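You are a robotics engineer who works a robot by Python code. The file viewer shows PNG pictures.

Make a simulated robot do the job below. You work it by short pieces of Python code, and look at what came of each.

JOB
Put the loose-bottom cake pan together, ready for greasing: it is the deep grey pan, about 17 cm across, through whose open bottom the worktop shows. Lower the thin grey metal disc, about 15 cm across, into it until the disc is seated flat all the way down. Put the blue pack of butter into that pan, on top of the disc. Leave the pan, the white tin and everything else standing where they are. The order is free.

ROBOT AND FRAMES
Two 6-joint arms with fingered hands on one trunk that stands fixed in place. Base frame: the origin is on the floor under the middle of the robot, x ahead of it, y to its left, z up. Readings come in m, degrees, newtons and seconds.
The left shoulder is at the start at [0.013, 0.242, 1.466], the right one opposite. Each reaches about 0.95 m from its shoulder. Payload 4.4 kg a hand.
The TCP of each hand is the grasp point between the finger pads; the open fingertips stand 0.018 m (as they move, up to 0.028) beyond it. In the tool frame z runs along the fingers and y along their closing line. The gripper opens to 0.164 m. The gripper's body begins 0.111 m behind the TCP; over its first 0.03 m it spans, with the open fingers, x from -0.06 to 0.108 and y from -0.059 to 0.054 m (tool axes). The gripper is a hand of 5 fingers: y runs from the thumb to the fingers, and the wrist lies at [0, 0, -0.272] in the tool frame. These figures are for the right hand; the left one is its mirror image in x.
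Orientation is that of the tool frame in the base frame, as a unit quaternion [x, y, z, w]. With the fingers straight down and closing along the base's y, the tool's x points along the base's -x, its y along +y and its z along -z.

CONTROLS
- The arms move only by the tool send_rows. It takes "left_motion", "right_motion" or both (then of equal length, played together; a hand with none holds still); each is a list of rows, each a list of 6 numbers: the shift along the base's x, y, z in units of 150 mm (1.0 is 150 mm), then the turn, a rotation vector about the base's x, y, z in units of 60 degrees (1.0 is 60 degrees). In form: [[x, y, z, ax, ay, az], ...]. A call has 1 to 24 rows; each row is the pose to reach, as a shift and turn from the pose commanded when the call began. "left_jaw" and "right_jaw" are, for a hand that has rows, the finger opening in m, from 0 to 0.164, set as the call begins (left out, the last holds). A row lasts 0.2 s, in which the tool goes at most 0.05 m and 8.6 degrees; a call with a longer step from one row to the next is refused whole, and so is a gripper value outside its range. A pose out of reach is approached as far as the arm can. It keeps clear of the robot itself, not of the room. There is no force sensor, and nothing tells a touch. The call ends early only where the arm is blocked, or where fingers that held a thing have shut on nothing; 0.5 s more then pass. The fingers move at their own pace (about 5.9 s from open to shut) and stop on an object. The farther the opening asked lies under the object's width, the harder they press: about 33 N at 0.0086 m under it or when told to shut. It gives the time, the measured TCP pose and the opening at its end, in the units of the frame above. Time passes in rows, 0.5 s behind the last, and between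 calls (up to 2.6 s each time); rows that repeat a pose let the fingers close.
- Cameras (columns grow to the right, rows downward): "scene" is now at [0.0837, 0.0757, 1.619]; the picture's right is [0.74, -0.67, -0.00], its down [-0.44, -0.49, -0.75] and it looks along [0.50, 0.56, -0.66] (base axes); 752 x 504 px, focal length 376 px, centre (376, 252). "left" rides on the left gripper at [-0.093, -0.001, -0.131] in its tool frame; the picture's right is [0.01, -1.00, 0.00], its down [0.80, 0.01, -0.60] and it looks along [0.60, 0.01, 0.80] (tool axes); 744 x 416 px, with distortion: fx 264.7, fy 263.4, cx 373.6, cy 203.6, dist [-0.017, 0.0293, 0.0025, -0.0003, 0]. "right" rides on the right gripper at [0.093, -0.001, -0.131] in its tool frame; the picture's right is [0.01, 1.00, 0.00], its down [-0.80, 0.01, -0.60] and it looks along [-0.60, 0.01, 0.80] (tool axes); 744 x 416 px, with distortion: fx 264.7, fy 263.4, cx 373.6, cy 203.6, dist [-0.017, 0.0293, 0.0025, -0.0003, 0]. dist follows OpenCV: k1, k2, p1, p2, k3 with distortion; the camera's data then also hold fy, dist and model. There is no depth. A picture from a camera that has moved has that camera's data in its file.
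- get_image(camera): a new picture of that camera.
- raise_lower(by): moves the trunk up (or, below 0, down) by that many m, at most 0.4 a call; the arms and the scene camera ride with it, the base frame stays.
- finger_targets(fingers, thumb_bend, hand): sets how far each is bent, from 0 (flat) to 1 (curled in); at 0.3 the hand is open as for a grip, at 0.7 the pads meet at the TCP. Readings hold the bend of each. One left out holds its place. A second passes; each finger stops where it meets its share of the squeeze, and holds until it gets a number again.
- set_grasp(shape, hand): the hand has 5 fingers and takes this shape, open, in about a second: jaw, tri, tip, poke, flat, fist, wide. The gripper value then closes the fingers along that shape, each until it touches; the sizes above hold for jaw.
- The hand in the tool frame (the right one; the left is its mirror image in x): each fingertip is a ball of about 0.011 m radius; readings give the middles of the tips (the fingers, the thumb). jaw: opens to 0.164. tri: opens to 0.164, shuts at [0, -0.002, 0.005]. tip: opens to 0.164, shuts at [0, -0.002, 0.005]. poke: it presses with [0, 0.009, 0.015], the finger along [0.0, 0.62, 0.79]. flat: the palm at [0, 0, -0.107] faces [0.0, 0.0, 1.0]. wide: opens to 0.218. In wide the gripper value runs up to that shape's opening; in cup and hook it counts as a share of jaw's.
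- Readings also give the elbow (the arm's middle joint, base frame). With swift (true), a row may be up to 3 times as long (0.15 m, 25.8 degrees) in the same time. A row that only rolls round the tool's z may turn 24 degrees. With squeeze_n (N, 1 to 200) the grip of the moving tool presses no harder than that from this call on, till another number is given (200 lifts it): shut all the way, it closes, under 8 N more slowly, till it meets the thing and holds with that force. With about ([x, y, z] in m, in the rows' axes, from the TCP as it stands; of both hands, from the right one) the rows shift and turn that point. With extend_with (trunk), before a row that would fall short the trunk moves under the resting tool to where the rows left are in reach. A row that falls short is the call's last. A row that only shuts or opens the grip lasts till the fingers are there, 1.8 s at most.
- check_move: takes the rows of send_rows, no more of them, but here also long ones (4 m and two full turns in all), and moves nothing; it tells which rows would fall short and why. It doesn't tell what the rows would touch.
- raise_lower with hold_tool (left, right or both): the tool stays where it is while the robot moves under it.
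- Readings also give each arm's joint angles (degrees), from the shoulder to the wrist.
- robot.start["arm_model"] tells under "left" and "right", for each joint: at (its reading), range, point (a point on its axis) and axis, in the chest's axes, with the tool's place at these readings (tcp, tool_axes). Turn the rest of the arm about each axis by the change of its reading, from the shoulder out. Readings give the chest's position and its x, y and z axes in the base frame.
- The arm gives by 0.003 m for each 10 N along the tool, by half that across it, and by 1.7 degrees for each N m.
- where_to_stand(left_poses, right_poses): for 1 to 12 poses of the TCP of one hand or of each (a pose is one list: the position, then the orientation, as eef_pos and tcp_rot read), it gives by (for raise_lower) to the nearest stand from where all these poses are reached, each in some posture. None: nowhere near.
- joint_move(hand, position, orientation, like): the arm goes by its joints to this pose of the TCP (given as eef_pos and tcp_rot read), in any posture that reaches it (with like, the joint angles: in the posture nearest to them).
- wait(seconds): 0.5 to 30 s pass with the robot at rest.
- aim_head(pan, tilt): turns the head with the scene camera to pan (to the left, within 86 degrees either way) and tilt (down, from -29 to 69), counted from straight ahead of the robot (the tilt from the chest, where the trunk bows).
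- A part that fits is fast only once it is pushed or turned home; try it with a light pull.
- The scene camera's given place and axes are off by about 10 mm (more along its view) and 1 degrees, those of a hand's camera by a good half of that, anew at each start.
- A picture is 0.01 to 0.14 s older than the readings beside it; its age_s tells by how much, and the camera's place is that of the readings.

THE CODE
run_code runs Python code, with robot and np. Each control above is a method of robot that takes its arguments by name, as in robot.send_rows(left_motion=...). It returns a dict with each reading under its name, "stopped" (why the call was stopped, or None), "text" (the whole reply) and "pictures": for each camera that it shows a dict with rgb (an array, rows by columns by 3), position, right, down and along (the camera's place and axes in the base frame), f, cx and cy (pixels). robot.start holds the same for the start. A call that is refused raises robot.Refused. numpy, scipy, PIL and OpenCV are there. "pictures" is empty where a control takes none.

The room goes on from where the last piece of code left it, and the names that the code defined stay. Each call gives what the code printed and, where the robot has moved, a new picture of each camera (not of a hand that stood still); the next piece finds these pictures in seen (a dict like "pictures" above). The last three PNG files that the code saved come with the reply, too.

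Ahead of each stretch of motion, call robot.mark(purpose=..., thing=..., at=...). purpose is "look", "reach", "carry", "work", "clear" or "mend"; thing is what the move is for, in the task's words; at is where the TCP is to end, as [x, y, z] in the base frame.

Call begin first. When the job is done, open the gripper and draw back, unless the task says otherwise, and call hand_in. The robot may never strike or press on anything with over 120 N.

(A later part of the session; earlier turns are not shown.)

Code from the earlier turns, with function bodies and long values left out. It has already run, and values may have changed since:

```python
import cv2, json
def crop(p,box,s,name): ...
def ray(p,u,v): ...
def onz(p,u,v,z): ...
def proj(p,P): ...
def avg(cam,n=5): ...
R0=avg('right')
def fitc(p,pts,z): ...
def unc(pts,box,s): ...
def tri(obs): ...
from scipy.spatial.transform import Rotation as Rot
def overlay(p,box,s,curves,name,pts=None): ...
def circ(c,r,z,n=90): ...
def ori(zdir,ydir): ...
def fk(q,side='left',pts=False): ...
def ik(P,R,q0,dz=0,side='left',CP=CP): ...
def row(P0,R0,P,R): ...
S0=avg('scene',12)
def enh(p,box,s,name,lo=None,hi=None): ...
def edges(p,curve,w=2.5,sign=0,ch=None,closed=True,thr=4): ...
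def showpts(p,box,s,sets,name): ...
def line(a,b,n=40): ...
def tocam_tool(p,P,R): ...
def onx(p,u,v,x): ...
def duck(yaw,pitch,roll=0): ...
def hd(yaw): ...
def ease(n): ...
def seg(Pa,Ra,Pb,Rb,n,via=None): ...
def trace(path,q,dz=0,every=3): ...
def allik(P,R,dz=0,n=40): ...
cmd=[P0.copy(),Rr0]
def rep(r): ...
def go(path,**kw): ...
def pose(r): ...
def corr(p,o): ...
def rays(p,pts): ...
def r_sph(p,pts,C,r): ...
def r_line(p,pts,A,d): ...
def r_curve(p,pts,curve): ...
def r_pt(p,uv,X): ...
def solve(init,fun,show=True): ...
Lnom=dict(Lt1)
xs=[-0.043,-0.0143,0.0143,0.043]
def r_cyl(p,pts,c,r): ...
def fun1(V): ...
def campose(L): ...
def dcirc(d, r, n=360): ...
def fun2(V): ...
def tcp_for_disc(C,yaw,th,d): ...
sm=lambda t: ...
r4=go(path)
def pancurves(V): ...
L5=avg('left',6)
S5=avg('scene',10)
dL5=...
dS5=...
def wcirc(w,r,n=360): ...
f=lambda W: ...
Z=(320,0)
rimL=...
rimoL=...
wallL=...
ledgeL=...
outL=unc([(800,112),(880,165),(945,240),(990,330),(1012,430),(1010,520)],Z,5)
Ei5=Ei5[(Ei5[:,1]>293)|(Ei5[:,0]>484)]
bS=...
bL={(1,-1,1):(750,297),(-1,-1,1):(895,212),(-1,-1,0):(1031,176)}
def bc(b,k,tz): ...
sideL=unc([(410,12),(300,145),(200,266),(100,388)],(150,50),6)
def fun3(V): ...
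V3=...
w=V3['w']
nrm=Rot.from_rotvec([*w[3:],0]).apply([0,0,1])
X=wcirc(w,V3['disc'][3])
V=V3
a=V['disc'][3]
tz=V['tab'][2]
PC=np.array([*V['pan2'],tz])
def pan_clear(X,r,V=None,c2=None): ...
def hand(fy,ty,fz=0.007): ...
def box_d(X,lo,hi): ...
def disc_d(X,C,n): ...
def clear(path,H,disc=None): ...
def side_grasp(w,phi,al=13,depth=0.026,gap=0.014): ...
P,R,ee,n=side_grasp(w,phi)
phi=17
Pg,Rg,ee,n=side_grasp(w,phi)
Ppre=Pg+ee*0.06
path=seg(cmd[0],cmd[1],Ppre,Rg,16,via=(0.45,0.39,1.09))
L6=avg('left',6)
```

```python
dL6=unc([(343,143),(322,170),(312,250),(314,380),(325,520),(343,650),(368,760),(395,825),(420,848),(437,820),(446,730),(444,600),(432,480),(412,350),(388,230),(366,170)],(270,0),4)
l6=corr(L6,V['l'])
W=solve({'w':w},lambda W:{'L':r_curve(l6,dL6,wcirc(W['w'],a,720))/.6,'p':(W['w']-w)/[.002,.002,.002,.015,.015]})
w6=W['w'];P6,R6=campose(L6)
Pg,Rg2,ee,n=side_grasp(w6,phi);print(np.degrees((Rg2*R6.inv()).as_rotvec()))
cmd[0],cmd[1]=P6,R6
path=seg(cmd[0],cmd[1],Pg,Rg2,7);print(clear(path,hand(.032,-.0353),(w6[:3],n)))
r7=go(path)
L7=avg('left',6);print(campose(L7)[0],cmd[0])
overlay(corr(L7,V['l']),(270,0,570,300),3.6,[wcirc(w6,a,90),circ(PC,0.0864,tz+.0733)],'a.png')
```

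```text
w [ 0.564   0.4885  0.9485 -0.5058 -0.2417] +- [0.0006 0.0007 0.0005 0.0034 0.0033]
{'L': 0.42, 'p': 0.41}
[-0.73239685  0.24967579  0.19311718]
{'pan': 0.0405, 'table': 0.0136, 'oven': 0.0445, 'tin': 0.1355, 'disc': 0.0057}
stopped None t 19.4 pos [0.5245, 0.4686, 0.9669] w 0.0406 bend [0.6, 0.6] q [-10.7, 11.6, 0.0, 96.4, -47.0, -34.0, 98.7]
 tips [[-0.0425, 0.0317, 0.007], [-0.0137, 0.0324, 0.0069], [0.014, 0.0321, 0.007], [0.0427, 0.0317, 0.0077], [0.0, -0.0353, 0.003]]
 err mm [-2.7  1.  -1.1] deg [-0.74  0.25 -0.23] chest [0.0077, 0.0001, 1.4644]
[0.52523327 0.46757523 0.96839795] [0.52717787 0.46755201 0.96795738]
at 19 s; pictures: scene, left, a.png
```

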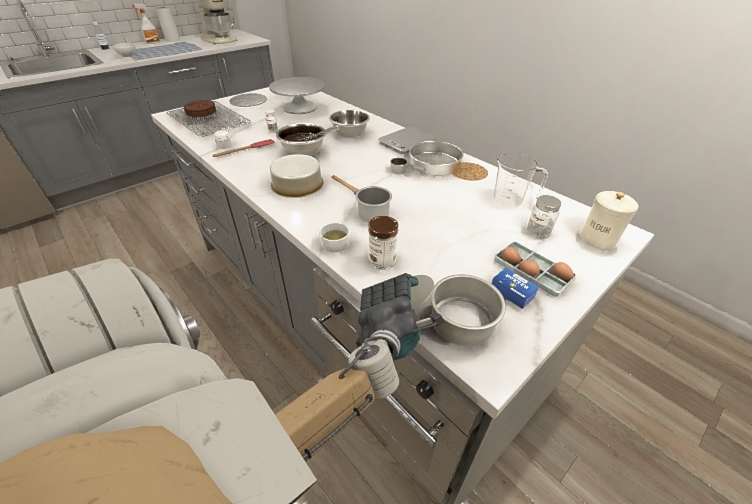

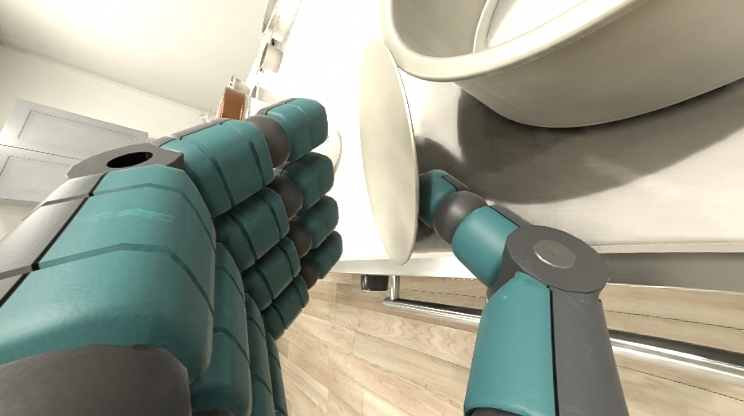

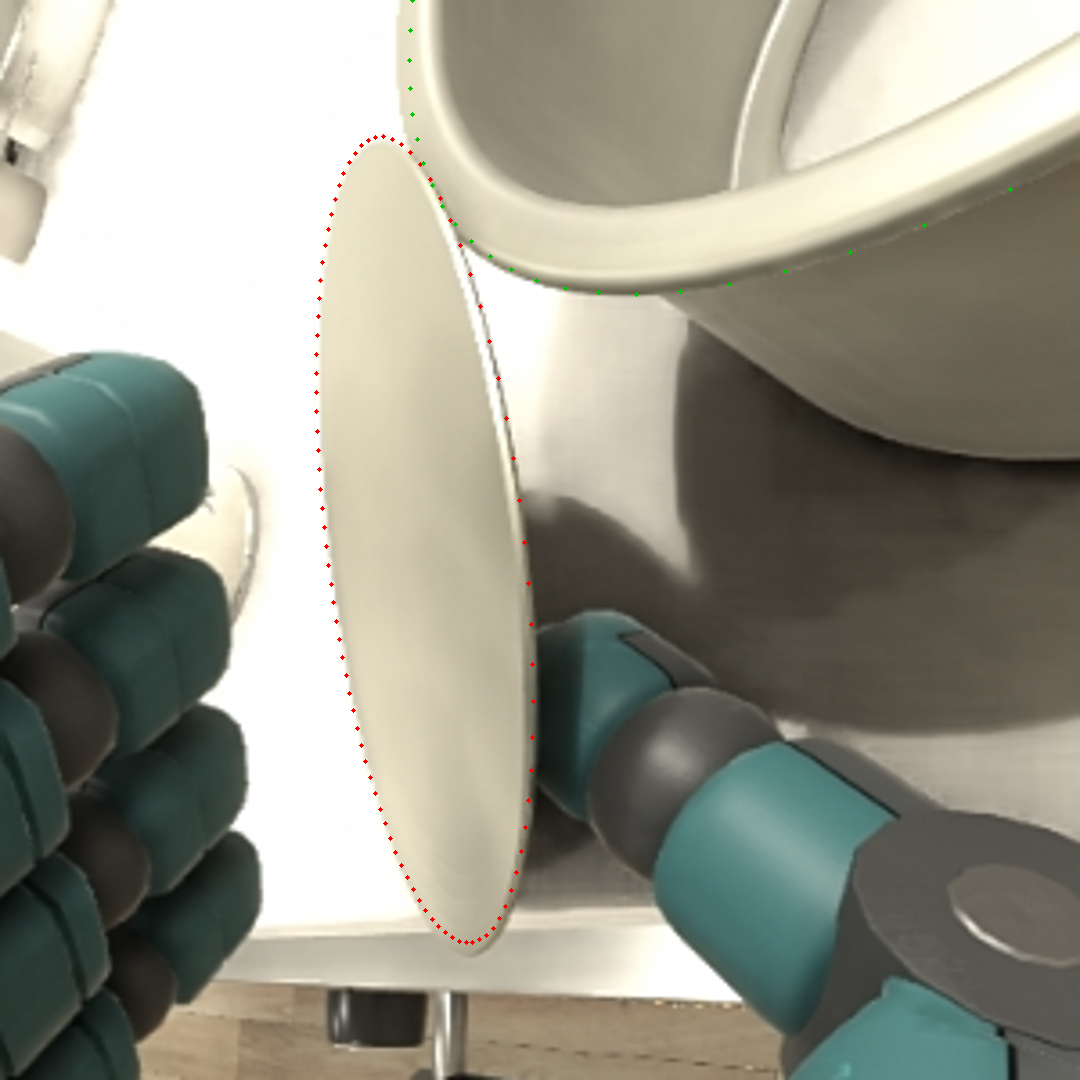

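```python
r8=rep(robot.finger_targets(fingers=0.752,thumb_bend=0.615,hand='left'))
r9=rep(robot.finger_targets(thumb_bend=0.72,hand='left'))
L9=avg('left',6);print(campose(L9)[0],cmd[0])
overlay(corr(L9,V['l']),(270,0,570,300),3.6,[wcirc(w6,a,90),circ(PC,0.0864,tz+.0733)],'a.png')
```

```text
stopped None t 20.5 pos [0.5248, 0.4684, 0.9671] w 0.0395 bend [0.75, 0.6] q [-10.7, 11.6, 0.0, 96.4, -46.9, -34.1, 98.6]
 tips [[-0.0436, 0.0007, -0.001], [-0.0139, -0.0003, -0.0008], [0.0138, 0.0002, -0.0014], [0.0428, -0.0004, -0.0009], [0.0001, -0.0333, 0.0031]]
 err mm [-2.4  0.8 -0.9] deg [-0.74  0.25 -0.23] chest [0.0076, 0.0, 1.4644]
stopped None t 21.8 pos [0.5247, 0.4684, 0.9669] w 0.0329 bend [0.75, 0.7] q [-10.7, 11.6, 0.0, 96.4, -46.8, -34.1, 98.6]
 tips [[-0.0427, 0.0009, -0.0008], [-0.0144, 0.0011, -0.0008], [0.0144, 0.0016, -0.0005], [0.043, 0.0012, -0.0007], [0.0007, -0.021, 0.006]]
 err mm [-2.5  0.8 -1.1] deg [-0.7   0.29 -0.32] chest [0.0077, 0.0001, 1.4644]
[0.52544008 0.46742868 0.96828945] [0.52717787 0.46755201 0.96795738]
at 22 s; pictures: scene, left, a.png
```

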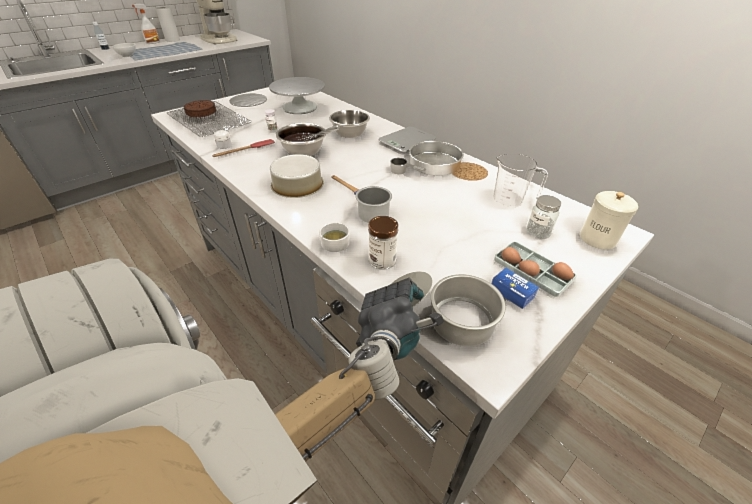

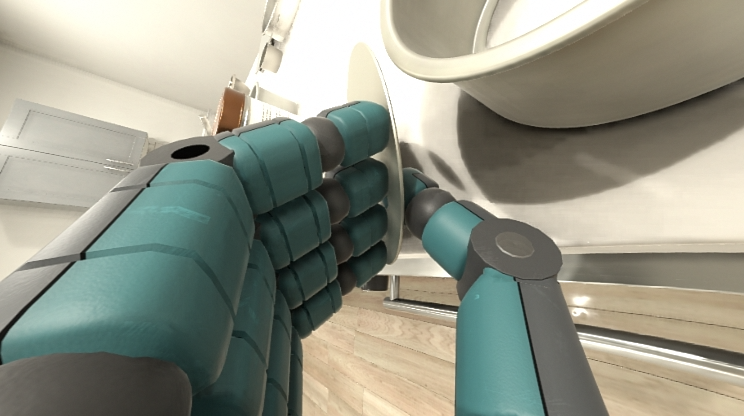

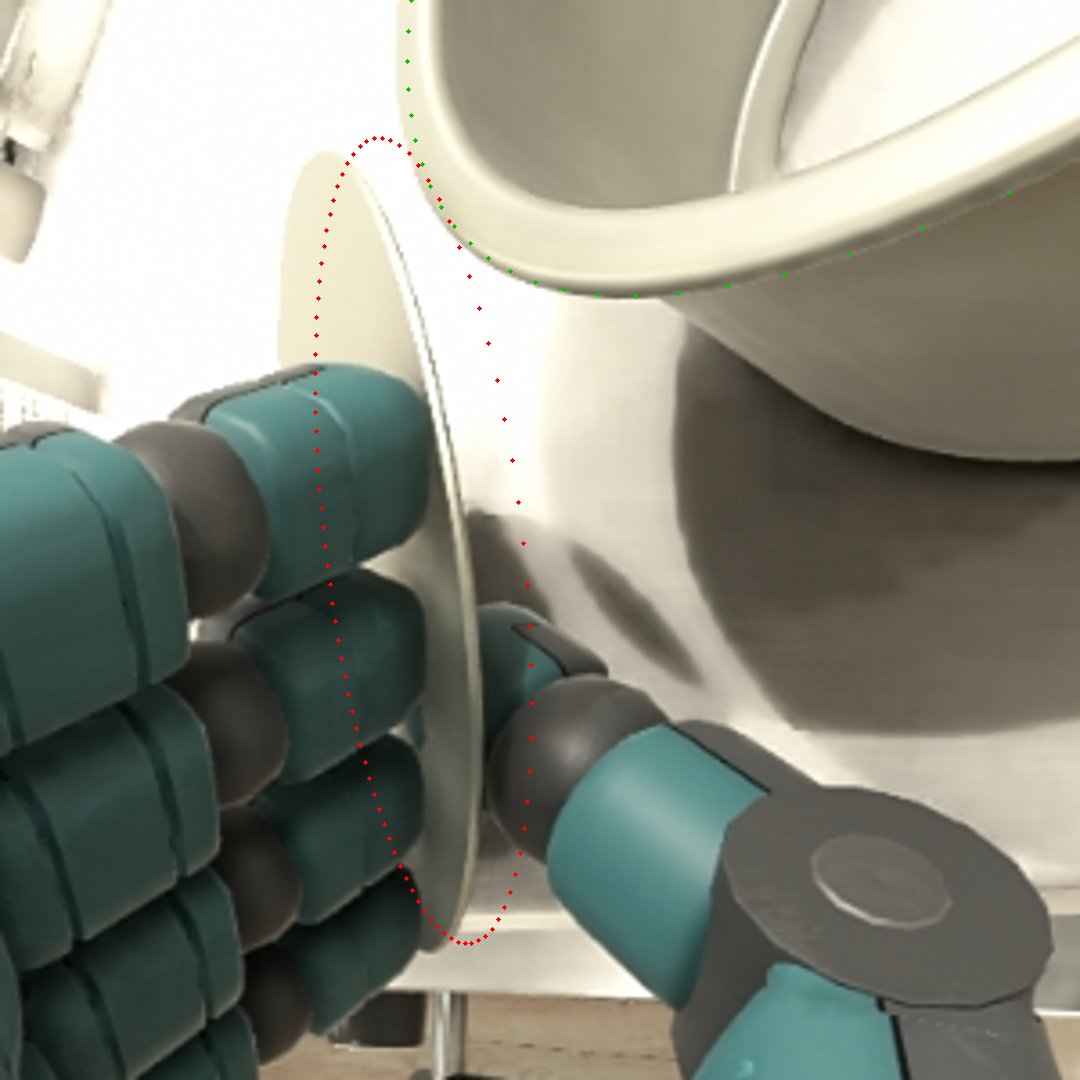

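```python
lt=corr(Lnom,V['l']);S9=avg('scene',6)
dL9=unc([(279,340),(280,260),(289,195),(305,162),(325,152),(350,168),(380,212),(410,290),(440,400),(465,520),(479,620),(483,740),(480,830),(467,900),(448,943),(430,951)],(270,0),3.6)
W=solve({'d':[0,0.003,0.046,0.27,0]},lambda W:{'L':r_curve(lt,dL9,dcirc(W['d'],a,720))/.6})
d=W['d'];Rd=Rot.from_euler('xz',[-d[3],d[4]]);tp=Rd.inv().apply(np.array(r9['left_fingertips'])-d[:3])
print(np.degrees(d[3:]),'tips height',tp[:,1].round(4),'depth',(a-np.hypot(tp[:,0],tp[:,2])).round(4))
tm=onx(lt,514,244.5,-0.018);print(tm)
H=hand(0.001,-0.021,-0.0007);H['thumb']=(np.r_[np.linspace([0,-0.021,0.006],[0,tm[1],tm[2]],20),np.linspace([0,tm[1],tm[2]],[0,-0.035,-0.115],10)],H['thumb'][1])
yw=10
for th in (37,38,39,40,41,42):
    for dd in (0.010,0.013):
        C=PC+hd(yw)*dd+[0,0,0.002+a*np.sin(np.radians(th))];P,R=tcp_for_disc(C,yw,th,d)
        print(th,dd,'edge r',round(dd+a*np.cos(np.radians(th)),4),'disc',pan_clear(P+R.apply(dcirc(d,a)),0).round(4),{k:pan_clear(P+R.apply(v[0]),v[1]).round(4) for k,v in H.items()})
P9,R9=campose(L9)
overlay(corr(S9,V['s']),(370,255,470,335),10,[P9+R9.apply(dcirc(d,a,90))],'b.png')
```

```text
d [ 0.0009  0.0036  0.0476  0.2622 -0.0041] +- [0.0003 0.0003 0.0005 0.0043 0.0053]
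{'L': 0.75}
[15.02279911 -0.2375948 ] tips height [ 0.0098  0.0101  0.0106  0.0104 -0.0129] depth [0.0083 0.0229 0.0239 0.0095 0.0262]
[-0.018      -0.05154186 -0.05296237]
37 0.01 edge r 0.0681 disc 0.0014 {'thumb': np.float64(-0.0082), 'fing': np.float64(0.0191), 'body': np.float64(0.0746)}
37 0.013 edge r 0.0711 disc -0.0001 {'thumb': np.float64(-0.007), 'fing': np.float64(0.0203), 'body': np.float64(0.0732)}
38 0.01 edge r 0.0673 disc 0.0015 {'thumb': np.float64(-0.0056), 'fing': np.float64(0.0198), 'body': np.float64(0.0767)}
38 0.013 edge r 0.0703 disc 0.0001 {'thumb': np.float64(-0.0044), 'fing': np.float64(0.021), 'body': np.float64(0.0754)}
39 0.01 edge r 0.0666 disc 0.0017 {'thumb': np.float64(-0.0031), 'fing': np.float64(0.0206), 'body': np.float64(0.0788)}
39 0.013 edge r 0.0696 disc 0.0003 {'thumb': np.float64(-0.0018), 'fing': np.float64(0.0217), 'body': np.float64(0.0776)}
40 0.01 edge r 0.0657 disc 0.0018 {'thumb': np.float64(-0.0005), 'fing': np.float64(0.0214), 'body': np.float64(0.0809)}
40 0.013 edge r 0.0687 disc 0.0005 {'thumb': np.float64(0.0007), 'fing': np.float64(0.0225), 'body': np.float64(0.0798)}
41 0.01 edge r 0.0649 disc 0.0019 {'thumb': np.float64(0.0019), 'fing': np.float64(0.0223), 'body': np.float64(0.0831)}
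41 0.013 edge r 0.0679 disc 0.0007 {'thumb': np.float64(0.0032), 'fing': np.float64(0.0233), 'body': np.float64(0.082)}
42 0.01 edge r 0.0641 disc 0.0021 {'thumb': np.float64(0.0043), 'fing': np.float64(0.0232), 'body': np.float64(0.0853)}
42 0.013 edge r 0.0671 disc 0.0009 {'thumb': np.float64(0.0057), 'fing': np.float64(0.0242), 'body': np.float64(0.0843)}
at 22 s; pictures: b.png
```

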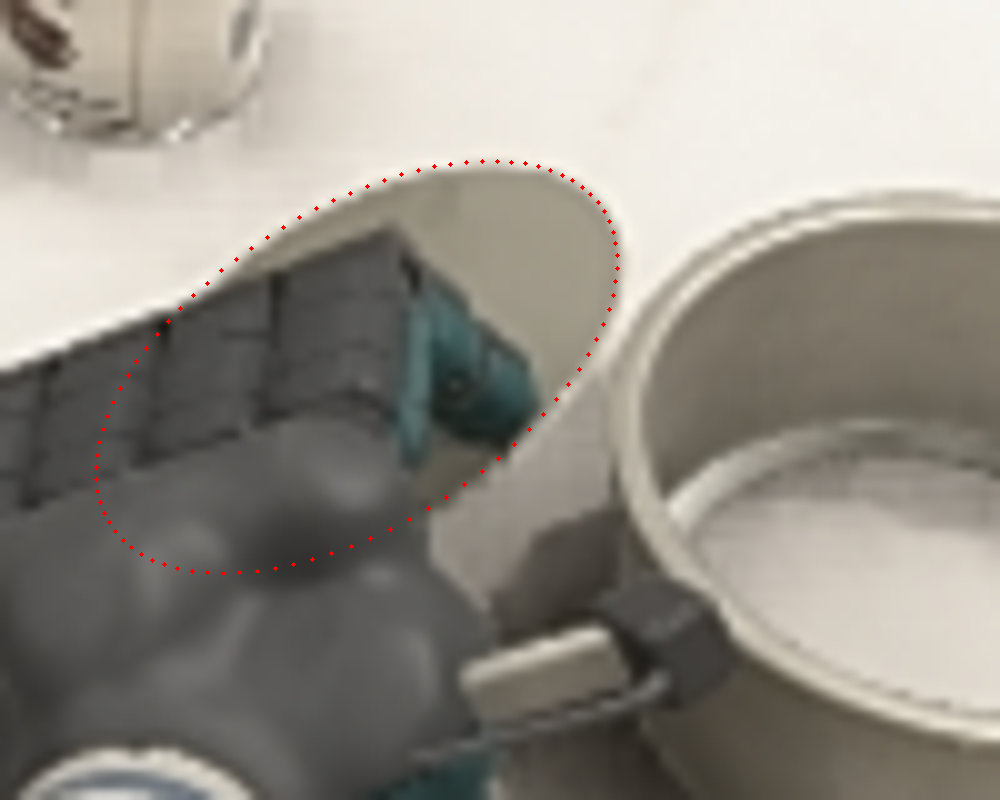

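```python
cmd[0]=(P9+pose(r9)[0])/2;cmd[1]=Rot.concatenate([R9,pose(r9)[1]]).mean()
C0=cmd[0]+cmd[1].apply(d[:3]);C1=PC+hd(yw)*0.006+[0,0,0.130]
P1,R1=tcp_for_disc(C1,yw,41,d)
N=21;path=[];rv=(R1*cmd[1].inv()).as_rotvec();print(np.degrees(np.linalg.norm(rv)))
for t in np.arange(1,N+1)/N:
    s=0.3*t+0.7*sm(t);B1=C0+[0,0,0.10];B2=C1+[-0.02,0.03,0.06]
    C=(1-s)**3*C0+3*s*(1-s)**2*B1+3*s*s*(1-s)*B2+s**3*C1
    R=Rot.from_rotvec(rv*sm((t-0.1)/0.88))*cmd[1];path.append((C-R.apply(d[:3]),R))
HD={**H,'disc':(np.r_[dcirc(d,a,120),dcirc(d,a*.8,90),dcirc(d,a*.6,60)],np.zeros(270))}
for x in path: print((x[0]+x[1].apply(d[:3])).round(3),clear([x],HD))
trace(path,r9['left_joint angles'])
print(robot.check_move(left_motion=[row(*cmd,*x) for x in path])['text'])
def slip(La,Lb):
    out=[]
    for box in ((345,36,378,70),(385,150,410,235)):
        A=np.asarray(La['rgb'],np.float32).mean(2)[box[1]:box[3],box[0]:box[2]];Bq=np.asarray(Lb['rgb'],np.float32).mean(2)[box[1]-10:box[3]+10,box[0]-10:box[2]+10]
        m=cv2.matchTemplate(Bq,A,cv2.TM_CCOEFF_NORMED);k=np.unravel_index(m.argmax(),m.shape);out.append((k[1]-10,k[0]-10,round(float(m.max()),2)))
    return out
print(slip(L9,avg('left',2)))
```

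```text
61.34953860702591
[0.562 0.495 0.959] {'pan': 0.0153, 'table': 0.012, 'oven': 0.045, 'tin': 0.0648, 'disc': 1.0}
[0.562 0.494 0.967] {'pan': 0.0221, 'table': 0.0199, 'oven': 0.053, 'tin': 0.0652, 'disc': 1.0}
[0.563 0.493 0.977] {'pan': 0.0286, 'table': 0.03, 'oven': 0.063, 'tin': 0.0663, 'disc': 1.0}
[0.564 0.49  0.988] {'pan': 0.0361, 'table': 0.0418, 'oven': 0.0749, 'tin': 0.0684, 'disc': 1.0}
[0.566 0.486 1.   ] {'pan': 0.0356, 'table': 0.0548, 'oven': 0.0879, 'tin': 0.0716, 'disc': 1.0}
[0.569 0.481 1.012] {'pan': 0.0373, 'table': 0.0683, 'oven': 0.1014, 'tin': 0.0763, 'disc': 1.0}
[0.573 0.474 1.023] {'pan': 0.0412, 'table': 0.0815, 'oven': 0.1146, 'tin': 0.0823, 'disc': 1.0}
[0.578 0.465 1.034] {'pan': 0.0467, 'table': 0.0938, 'oven': 0.1268, 'tin': 0.0895, 'disc': 1.0}
[0.583 0.455 1.044] {'pan': 0.0533, 'table': 0.1044, 'oven': 0.1374, 'tin': 0.0979, 'disc': 1.0}
[0.589 0.445 1.052] {'pan': 0.0549, 'table': 0.1127, 'oven': 0.1459, 'tin': 0.107, 'disc': 1.0}
[0.595 0.433 1.059] {'pan': 0.0525, 'table': 0.1184, 'oven': 0.1528, 'tin': 0.1167, 'disc': 1.0}
[0.602 0.422 1.063] {'pan': 0.0499, 'table': 0.1214, 'oven': 0.1578, 'tin': 0.1264, 'disc': 1.0}
[0.608 0.41  1.065] {'pan': 0.0472, 'table': 0.1217, 'oven': 0.161, 'tin': 0.1359, 'disc': 1.0}
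[0.614 0.4   1.065] {'pan': 0.0444, 'table': 0.1196, 'oven': 0.1623, 'tin': 0.145, 'disc': 1.0}
[0.619 0.39  1.063] {'pan': 0.0408, 'table': 0.1155, 'oven': 0.1618, 'tin': 0.1533, 'disc': 1.0}
[0.624 0.382 1.06 ] {'pan': 0.0368, 'table': 0.1099, 'oven': 0.1599, 'tin': 0.1605, 'disc': 1.0}
[0.628 0.375 1.056] {'pan': 0.0324, 'table': 0.1035, 'oven': 0.1569, 'tin': 0.1666, 'disc': 1.0}
[0.632 0.369 1.051] {'pan': 0.028, 'table': 0.0969, 'oven': 0.1533, 'tin': 0.1716, 'disc': 1.0}
[0.634 0.365 1.046] {'pan': 0.0241, 'table': 0.0907, 'oven': 0.1497, 'tin': 0.1754, 'disc': 1.0}
[0.636 0.362 1.041] {'pan': 0.021, 'table': 0.0857, 'oven': 0.1466, 'tin': 0.1781, 'disc': 1.0}
[0.637 0.361 1.038] {'pan': 0.019, 'table': 0.0823, 'oven': 0.1444, 'tin': 0.1799, 'disc': 1.0}
   [0.526 0.466 0.991] [ -9.9  12.4   0.   99.2 -42.  -36.7  93.4] 0.0 el [-0.01  0.32  1.12] wr [0.31 0.33 1.09]
   [0.532 0.457 1.029] [ -9.6  15.8   0.  107.4 -27.  -43.9  76.8] 0.0 el [-0.01  0.34  1.13] wr [0.31 0.34 1.14]
   [0.545 0.436 1.066] [ -5.9  21.3   0.  114.4 -10.1 -56.3  58.8] 0.0 el [0.01 0.37 1.14] wr [0.33 0.34 1.2 ]
   [0.565 0.408 1.09 ] [  1.7  25.6   0.  116.1   3.4 -70.1  44. ] 0.0 el [0.06 0.39 1.15] wr [0.36 0.34 1.26]
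   [0.586 0.381 1.096] [ 10.2  26.4   0.  112.2  11.9 -80.8  31.4] 0.0 el [0.11 0.4  1.16] wr [0.41 0.34 1.3 ]
   [0.601 0.363 1.087] [ 16.1  25.    0.  106.3  15.1 -86.3  22. ] 0.0 el [0.15 0.38 1.17] wr [0.44 0.33 1.31]
   [0.608 0.355 1.076] [ 17.9  23.4   0.  103.1  14.8 -86.9  18.5] 0.0 el [0.16 0.37 1.17] wr [0.46 0.33 1.3 ]
every row is in reach
left fingertips at the last pose, as now bent (base frame): [[0.616, 0.313, 1.077], [0.611, 0.342, 1.077], [0.607, 0.369, 1.077], [0.602, 0.398, 1.077], [0.596, 0.353, 1.059]]
[(np.int64(0), np.int64(0), 0.99), (np.int64(0), np.int64(0), 1.0)]
at 22 s; pictures: scene
```

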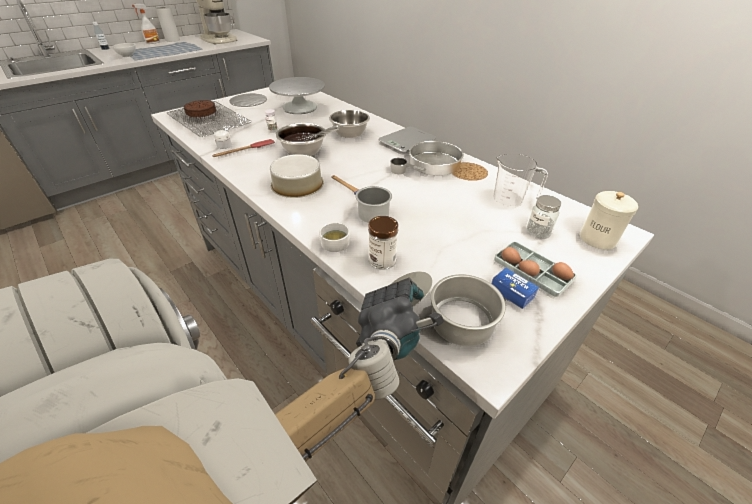

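```python
Pend,_=tcp_for_disc(PC+hd(yw)*0.014+[0,0,0.05],yw,41,d)
robot.mark(purpose='carry',thing='thin grey metal disc',at=Pend.tolist())
r10=go(path[:5])
L10=avg('left',6);print(slip(L9,L10))
def toolcam(L):
    q=dict(lt);q['rgb']=L['rgb'];return q
overlay(toolcam(L10),(270,0,570,300),3.6,[dcirc(d,a,90)],'a.png')
```

```text
stopped None t 23.2 pos [0.5304, 0.4607, 1.0141] w 0.0329 bend [0.72, 0.7] q [-10.9, 13.9, 0.0, 106.0, -33.2, -41.1, 83.0]
 tips [[-0.0425, 0.0079, 0.0036], [-0.0139, 0.0081, 0.0034], [0.0142, 0.008, 0.0036], [0.0432, 0.0078, 0.0027], [0.0002, -0.0141, 0.0048]]
 err mm [ 1.4 -0.5 -1.3] deg [0.2  0.15 0.25] chest [0.0079, 0.0001, 1.4644]
[(np.int64(2), np.int64(10), 0.27), (np.int64(4), np.int64(-7), 0.39)]
at 23 s; pictures: scene, left, a.png
```

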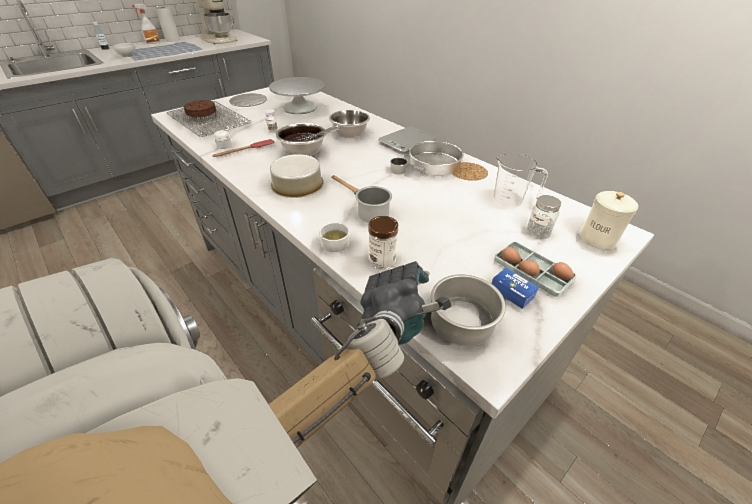

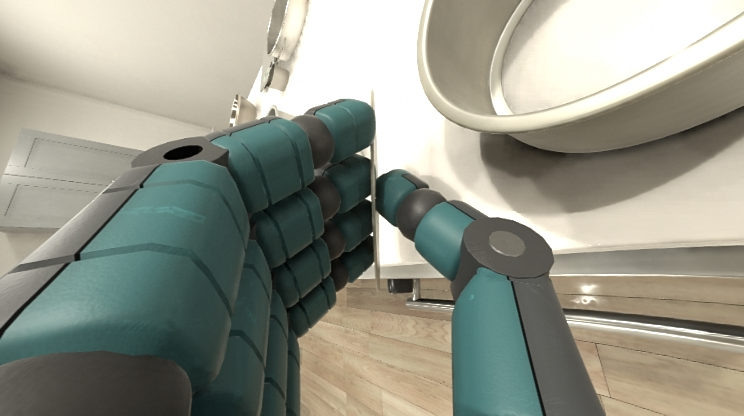

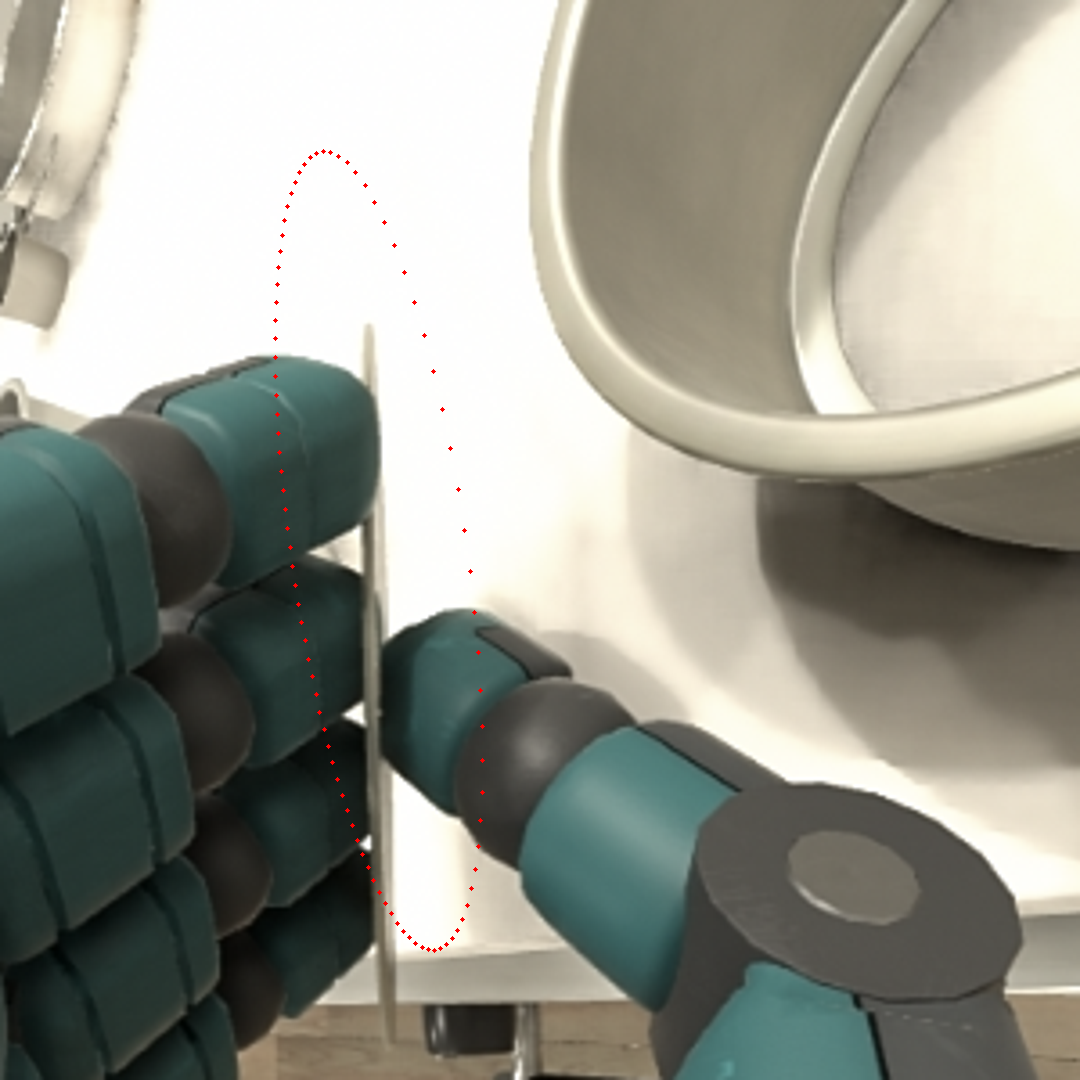

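```python
L11=avg('left',6);S11=avg('scene',6)
print(np.abs(L11['rgb']-L10['rgb']).mean(),np.abs(L11['rgb']-np.asarray(seen['left']['rgb'],float)).mean(), r10['pictures'].keys())
crop(L11,(320,60,440,310),4.4,'a.png')
crop(S11,(345,240,465,340),9,'b.png')
r1_,r2_=[ray(lt,*q) for q in unc([(369,323),(393,1048)],(270,0),3.6)]
def cen_from_tangents(r1_,r2_):
    o=lt['position'][[0,2]];A=[];b=[]
    for r_,sg in ((r1_,1),(r2_,-1)):
        t=r_[[0,2]]/np.linalg.norm(r_[[0,2]]);nn=np.array([t[1],-t[0]])*sg;A.append(nn);b.append(a+nn@o)
    return np.linalg.solve(A,b)
c=cen_from_tangents(r1_,r2_);print(c,a-np.linalg.norm(np.array(r10['left_fingertips'])[:,[0,2]]-c,axis=1))
print(r10['text'])
```

```text
1.9773679105206325 7.093767052373404 dict_keys([])
[0.02746248 0.04782995] [-0.01000294  0.01206488  0.0265925   0.02497285  0.02182868]
time: 23.2
left_eef_pos: [0.5304, 0.4607, 1.0141]
left_tcp_rot: [0.205, 0.806, 0.394, 0.391]
left_gripper_width: 0.0329
left_shape: fingers
left_bend: [0.72, 0.7]
left_fingertips: [[-0.0425, 0.0079, 0.0036], [-0.0139, 0.0081, 0.0034], [0.0142, 0.008, 0.0036], [0.0432, 0.0078, 0.0027], [0.0002, -0.0141, 0.0048]]
left_joint angles: [-10.9, 13.9, 0.0, 106.0, -33.2, -41.1, 83.0]
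left_elbow: [-0.0218, 0.3259, 1.124]
right_eef_pos: [0.6613, -0.2412, 1.1005]
right_tcp_rot: [0.0, 1.0, -0.001, -0.002]
right_gripper_width: 0.1639
right_shape: jaw
right_bend: [0.3, 0.3]
right_fingertips: [[0.0428, 0.093, 0.0079], [0.0144, 0.0938, 0.007], [-0.015, 0.0929, 0.0077], [-0.0432, 0.0925, 0.0066], [0.0004, -0.0961, 0.0037]]
right_joint angles: [53.7, 14.4, 0.0, 58.0, 16.4, -110.0, -81.9]
right_elbow: [0.3419, -0.2794, 1.2908]
left joints allow a turn about the tool's z of: [250.0, -90.0]
trunk travel left (down, up): [-0.717, 0.025]
chest position: [0.0079, 0.0001, 1.4644]
chest axes: [[1.0, 0.0, -0.0059], [0.0, 1.0, -0.0008], [0.0059, 0.0008, 1.0]]
head pan, tilt: [48.1, 40.7]
at 23 s; pictures: a.png, b.png
```

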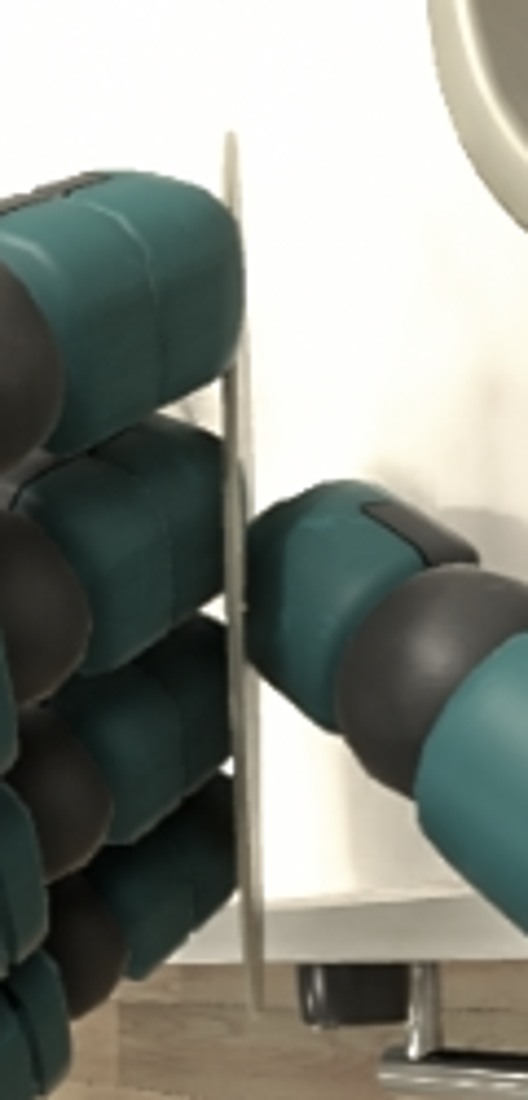

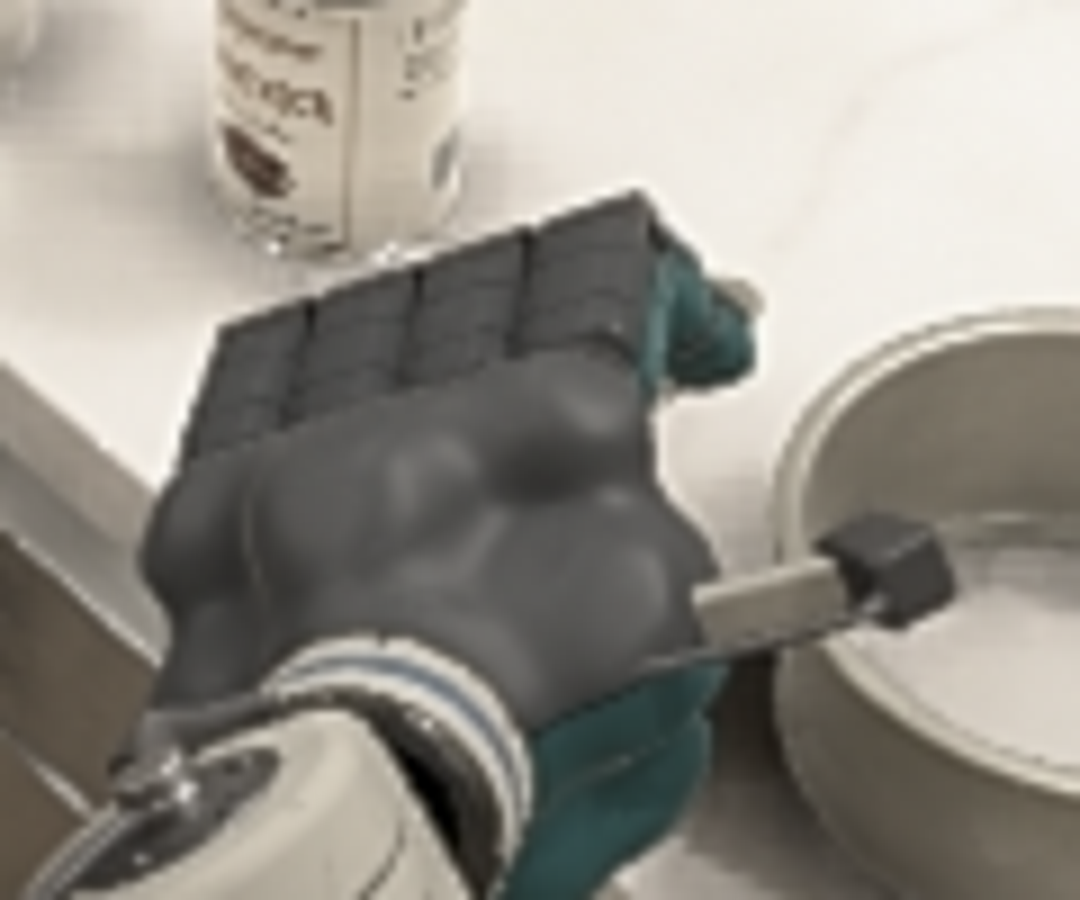

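```python
dL11=unc([(231,131),(223,170),(224,400),(226,500),(229,620),(233,760),(241,900),(249,990),(258,1015),(264,960),(260,800),(252,620),(246,480),(243,380),(240,190)],(320,60),4.4)
dS11=unc([(712,272),(745,283),(765,305)],(345,240),9)
P11,R11=campose(L11)
mid=unc([(231,135),(233,400),(238,620),(246,780),(257,1010)],(320,60),4.4)
rr_=rays(lt,mid);nn=np.linalg.svd(rr_)[2][-1];nn*=np.sign(nn[1]);print('plane normal',nn,'y at centre',lt['position'][1]-(nn[0]*(c[0]-lt['position'][0])+nn[2]*(c[1]-lt['position'][2]))/nn[1])
d=np.array([c[0],-0.0015,c[1],0.015,0.0])
tm=onx(lt,507,243.5,-0.018);print(tm)
H=hand(0.008,-0.014,0.0035);H['thumb']=(np.r_[np.linspace([0,-0.014,0.0048],[0,tm[1],tm[2]],20),np.linspace([0,tm[1],tm[2]],[0,-0.035,-0.115],10)],H['thumb'][1])
def tcp_for_disc(C,yaw,th,d,rho=0):
    R=duck(yaw,th)*Rot.from_rotvec([0,-np.radians(rho),0])*Rot.from_euler('xz',[-d[3],d[4]]).inv()
    return np.array(C)-R.apply(d[:3]),R
for rho in (0,10,20,30,40):
    for th in (44,46,48,50):
        dd=0.021*np.sin(np.radians(th));C=PC+hd(yw)*dd+[0,0,0.001+a*np.sin(np.radians(th))];P,R=tcp_for_disc(C,yw,th,d,rho)
        print(rho,th,'edge r',round(dd+a*np.cos(np.radians(th)),4),'disc',pan_clear(P+R.apply(dcirc(d,a)),0).round(4),{k:float(pan_clear(P+R.apply(v[0]),v[1]).round(4)) for k,v in H.items()})
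for y2 in (0,20,40,60,80):
    P,R=tcp_for_disc(PC+[0,0,.13],y2,49,d,25);print(y2,np.degrees((R*cmd[1].inv()).magnitude()).round(1),ik(P,R,r10['left_joint angles']),ik(P-[0,0,.075],R,r10['left_joint angles']))
overlay(corr(S11,V['s']),(345,240,465,340),9,[P11+R11.apply(dcirc(d,a,90))],'b.png')
overlay(toolcam(L11),(320,60,440,310),4.4,[dcirc(d,a,90)],'a.png')
```

```text
plane normal [ 0.01328135  0.99988632 -0.0071377 ] y at centre -0.0013615844805494551
[-0.018      -0.04922738 -0.05242376]
0 44 edge r 0.0669 disc 0.0005 {'thumb': -0.0069, 'fing': 0.0054, 'body': 0.0671}
0 46 edge r 0.0657 disc 0.0006 {'thumb': -0.0019, 'fing': 0.0079, 'body': 0.071}
0 48 edge r 0.0643 disc 0.0007 {'thumb': 0.0031, 'fing': 0.0103, 'body': 0.0751}
0 50 edge r 0.0629 disc 0.0008 {'thumb': 0.008, 'fing': 0.0126, 'body': 0.0795}
10 44 edge r 0.0669 disc 0.0005 {'thumb': -0.0042, 'fing': 0.0158, 'body': 0.0659}
10 46 edge r 0.0657 disc 0.0006 {'thumb': 0.001, 'fing': 0.0186, 'body': 0.0695}
10 48 edge r 0.0643 disc 0.0007 {'thumb': 0.0061, 'fing': 0.0213, 'body': 0.0734}
10 50 edge r 0.0629 disc 0.0008 {'thumb': 0.0112, 'fing': 0.0239, 'body': 0.0775}
20 44 edge r 0.0669 disc 0.0005 {'thumb': -0.0037, 'fing': 0.0256, 'body': 0.0637}
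20 46 edge r 0.0657 disc 0.0006 {'thumb': 0.0015, 'fing': 0.0288, 'body': 0.0668}
20 48 edge r 0.0643 disc 0.0007 {'thumb': 0.0067, 'fing': 0.0318, 'body': 0.0702}
20 50 edge r 0.0629 disc 0.0008 {'thumb': 0.0119, 'fing': 0.0347, 'body': 0.0738}
30 44 edge r 0.0669 disc 0.0005 {'thumb': -0.0052, 'fing': 0.0304, 'body': 0.0613}
30 46 edge r 0.0657 disc 0.0006 {'thumb': -0.0001, 'fing': 0.0313, 'body': 0.0637}
30 48 edge r 0.0643 disc 0.0007 {'thumb': 0.0049, 'fing': 0.0321, 'body': 0.0664}
30 50 edge r 0.0629 disc 0.0008 {'thumb': 0.0099, 'fing': 0.0328, 'body': 0.0693}
40 44 edge r 0.0669 disc 0.0005 {'thumb': -0.0088, 'fing': 0.0221, 'body': 0.0595}
40 46 edge r 0.0657 disc 0.0006 {'thumb': -0.0038, 'fing': 0.023, 'body': 0.0611}
40 48 edge r 0.0643 disc 0.0007 {'thumb': 0.001, 'fing': 0.0237, 'body': 0.063}
40 50 edge r 0.0629 disc 0.0008 {'thumb': 0.0058, 'fing': 0.0244, 'body': 0.065}
0 72.0 (array([ 11.1,  43. ,   0. ,  93.1,  67.9, -63.2,  -7.3]), np.float64(0.0)) (array([ 10. ,  36.4,   0. ,  84.2,  66.2, -58.8, -17.4]), np.float64(0.0))
20 53.4 (array([  8. ,  34.7,   0. , 105. ,  40.7, -63.8,  21.5]), np.float64(0.0)) (array([  5.7,  28.4,   0. ,  96.2,  38.7, -55.8,  12.9]), np.float64(0.0))
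40 36.1 (array([  9.7,  20.6,   0. , 109.5,  12.3, -72.5,  39.9]), np.float64(0.0)) (array([  6.4,  16.2,   0. , 100.6,   9.4, -60.8,  36.2]), np.float64(0.0))
60 23.5 (array([ 14.7,   6.8,   0. , 106. , -13.8, -79. ,  53.2]), np.float64(0.0)) (array([ 11. ,   4.6,   0. ,  97.1, -16.6, -66.6,  55.5]), np.float64(0.0))
80 24.3 (array([ 22.8,  -0.7,   0. ,  95. , -33.6, -84.8,  70.6]), np.float64(0.0)) (array([ 19.6,  -1.6,   0. ,  86. , -35.7, -74.3,  76.7]), np.float64(0.0))
at 23 s; pictures: b.png, a.png
```

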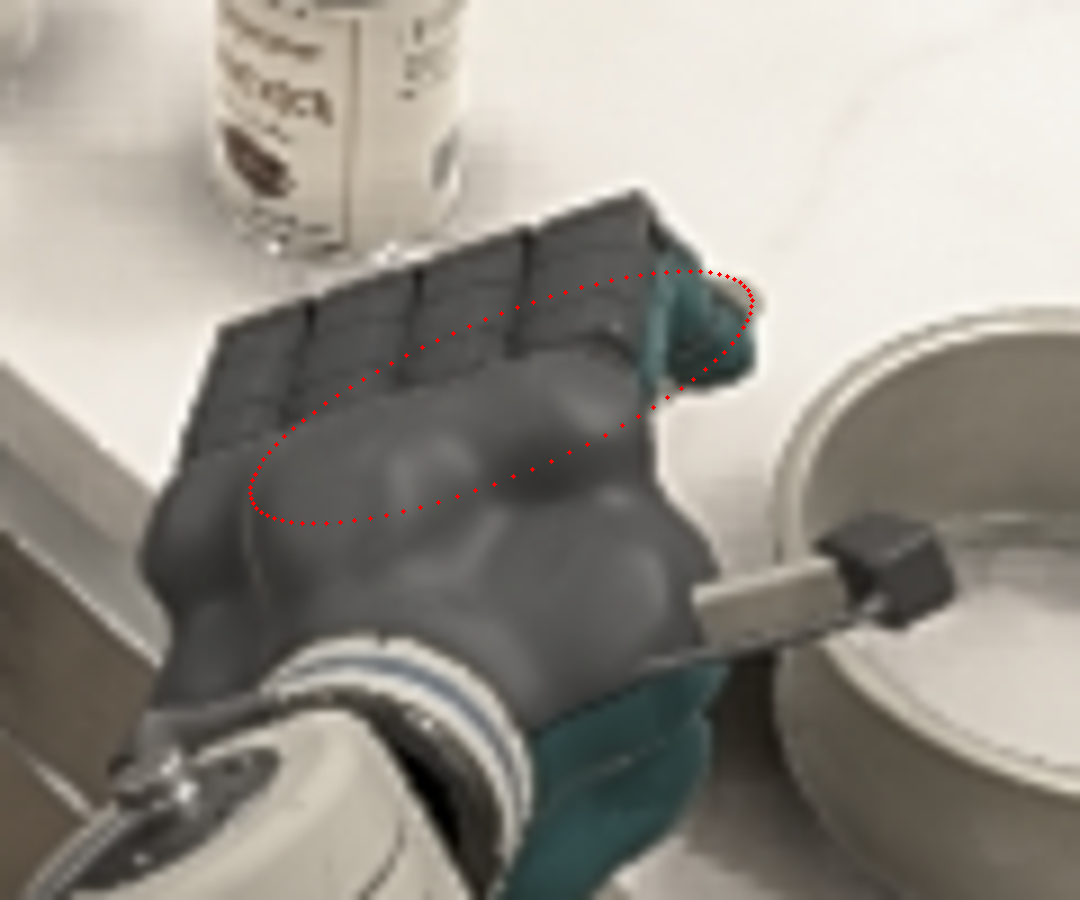

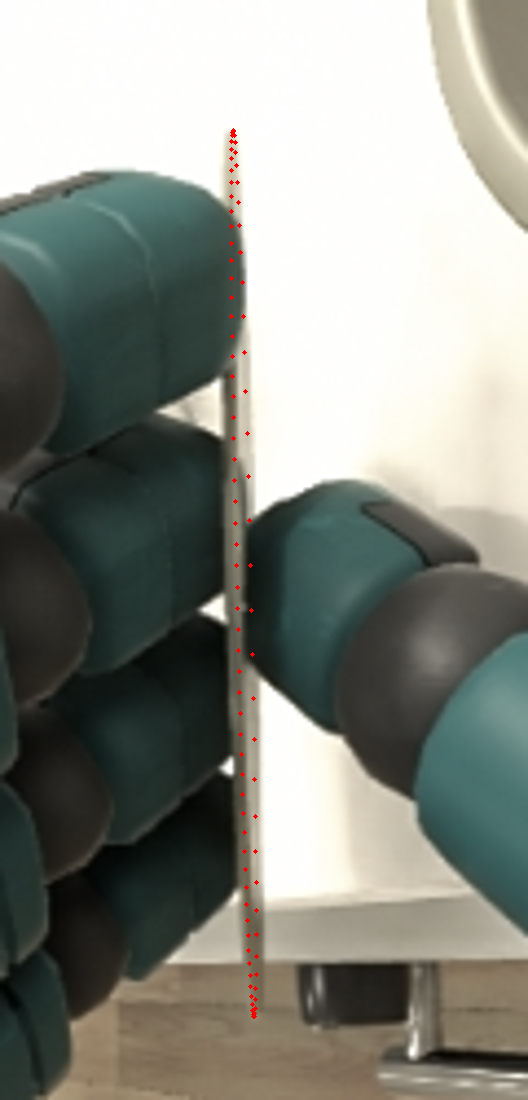

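```python
d=np.array([c[0],-0.0015,c[1],-0.02,0.0]);yw=30;rho=20
cmd[0]=(P11+pose(r10)[0]+cmd[0])/3
C0=cmd[0]+cmd[1].apply(d[:3]);C1=PC+hd(yw)*0.006+[0,0,0.130]
P1,R1=tcp_for_disc(C1,yw,47,d,rho)
N=15;path=[];rv=(R1*cmd[1].inv()).as_rotvec()
for t in np.arange(1,N+1)/N:
    s=0.3*t+0.7*sm(t);B1=C0+[0.005,-0.01,0.07];B2=C1+[-0.02,0.03,0.05]
    C=(1-s)**3*C0+3*s*(1-s)**2*B1+3*s*s*(1-s)*B2+s**3*C1
    R=Rot.from_rotvec(rv*sm(t))*cmd[1];path.append((C-R.apply(d[:3]),R))
HD={**H,'disc':(np.r_[dcirc(d,a,120),dcirc(d,a*.8,90),dcirc(d,a*.6,60)],np.zeros(270))}
cl=clear(path,HD);ck=robot.check_move(left_motion=[row(*cmd,*x) for x in path])['text'];print(cl,ck,[clear([x],HD)['pan'] for x in path])
if min(cl.values())>0.012 and ck.startswith('every row'):
    Pend,_=tcp_for_disc(PC+hd(yw)*0.015+[0,0,0.054],yw,47,d,rho)
    robot.mark(purpose='carry',thing='thin grey metal disc',at=Pend.tolist())
    r12=go(path)
    L12=avg('left',6);S12=avg('scene',6);P,R=campose(L12);print(P,cmd[0])
    overlay(corr(L12,V['l']),(250,0,600,330),3.3,[P+R.apply(dcirc(d,a,40))]+pancurves(V),'a.png')
```

```text
{'pan': 0.0198, 'table': 0.0354, 'oven': 0.0685, 'tin': 0.0743, 'disc': 1.0} every row is in reach
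left fingertips at the last pose, as now bent (base frame): [[0.628, 0.3, 1.093], [0.62, 0.327, 1.085], [0.613, 0.353, 1.078], [0.605, 0.38, 1.071], [0.605, 0.332, 1.065]] [0.0358, 0.0389, 0.0415, 0.0426, 0.0421, 0.0399, 0.0366, 0.0332, 0.0303, 0.0282, 0.026, 0.024, 0.0222, 0.0207, 0.0198]
stopped None t 26.7 pos [0.6075, 0.3366, 1.0781] w 0.0329 bend [0.72, 0.7] q [7.3, 21.8, 0.0, 111.5, 13.8, -69.6, 32.6]
 tips [[-0.0425, 0.0079, 0.0036], [-0.0139, 0.0081, 0.0034], [0.0142, 0.008, 0.0036], [0.0432, 0.0078, 0.0027], [0.0004, -0.014, 0.0036]]
 err mm [-1.9  0.5 -0.1] deg [ 0.08 -0.18  0.12] chest [0.0097, 0.0013, 1.4641]
[0.60905562 0.336003   1.07947837] [0.6093634  0.33605521 1.0781865 ]
at 27 s; pictures: scene, left, a.png
```

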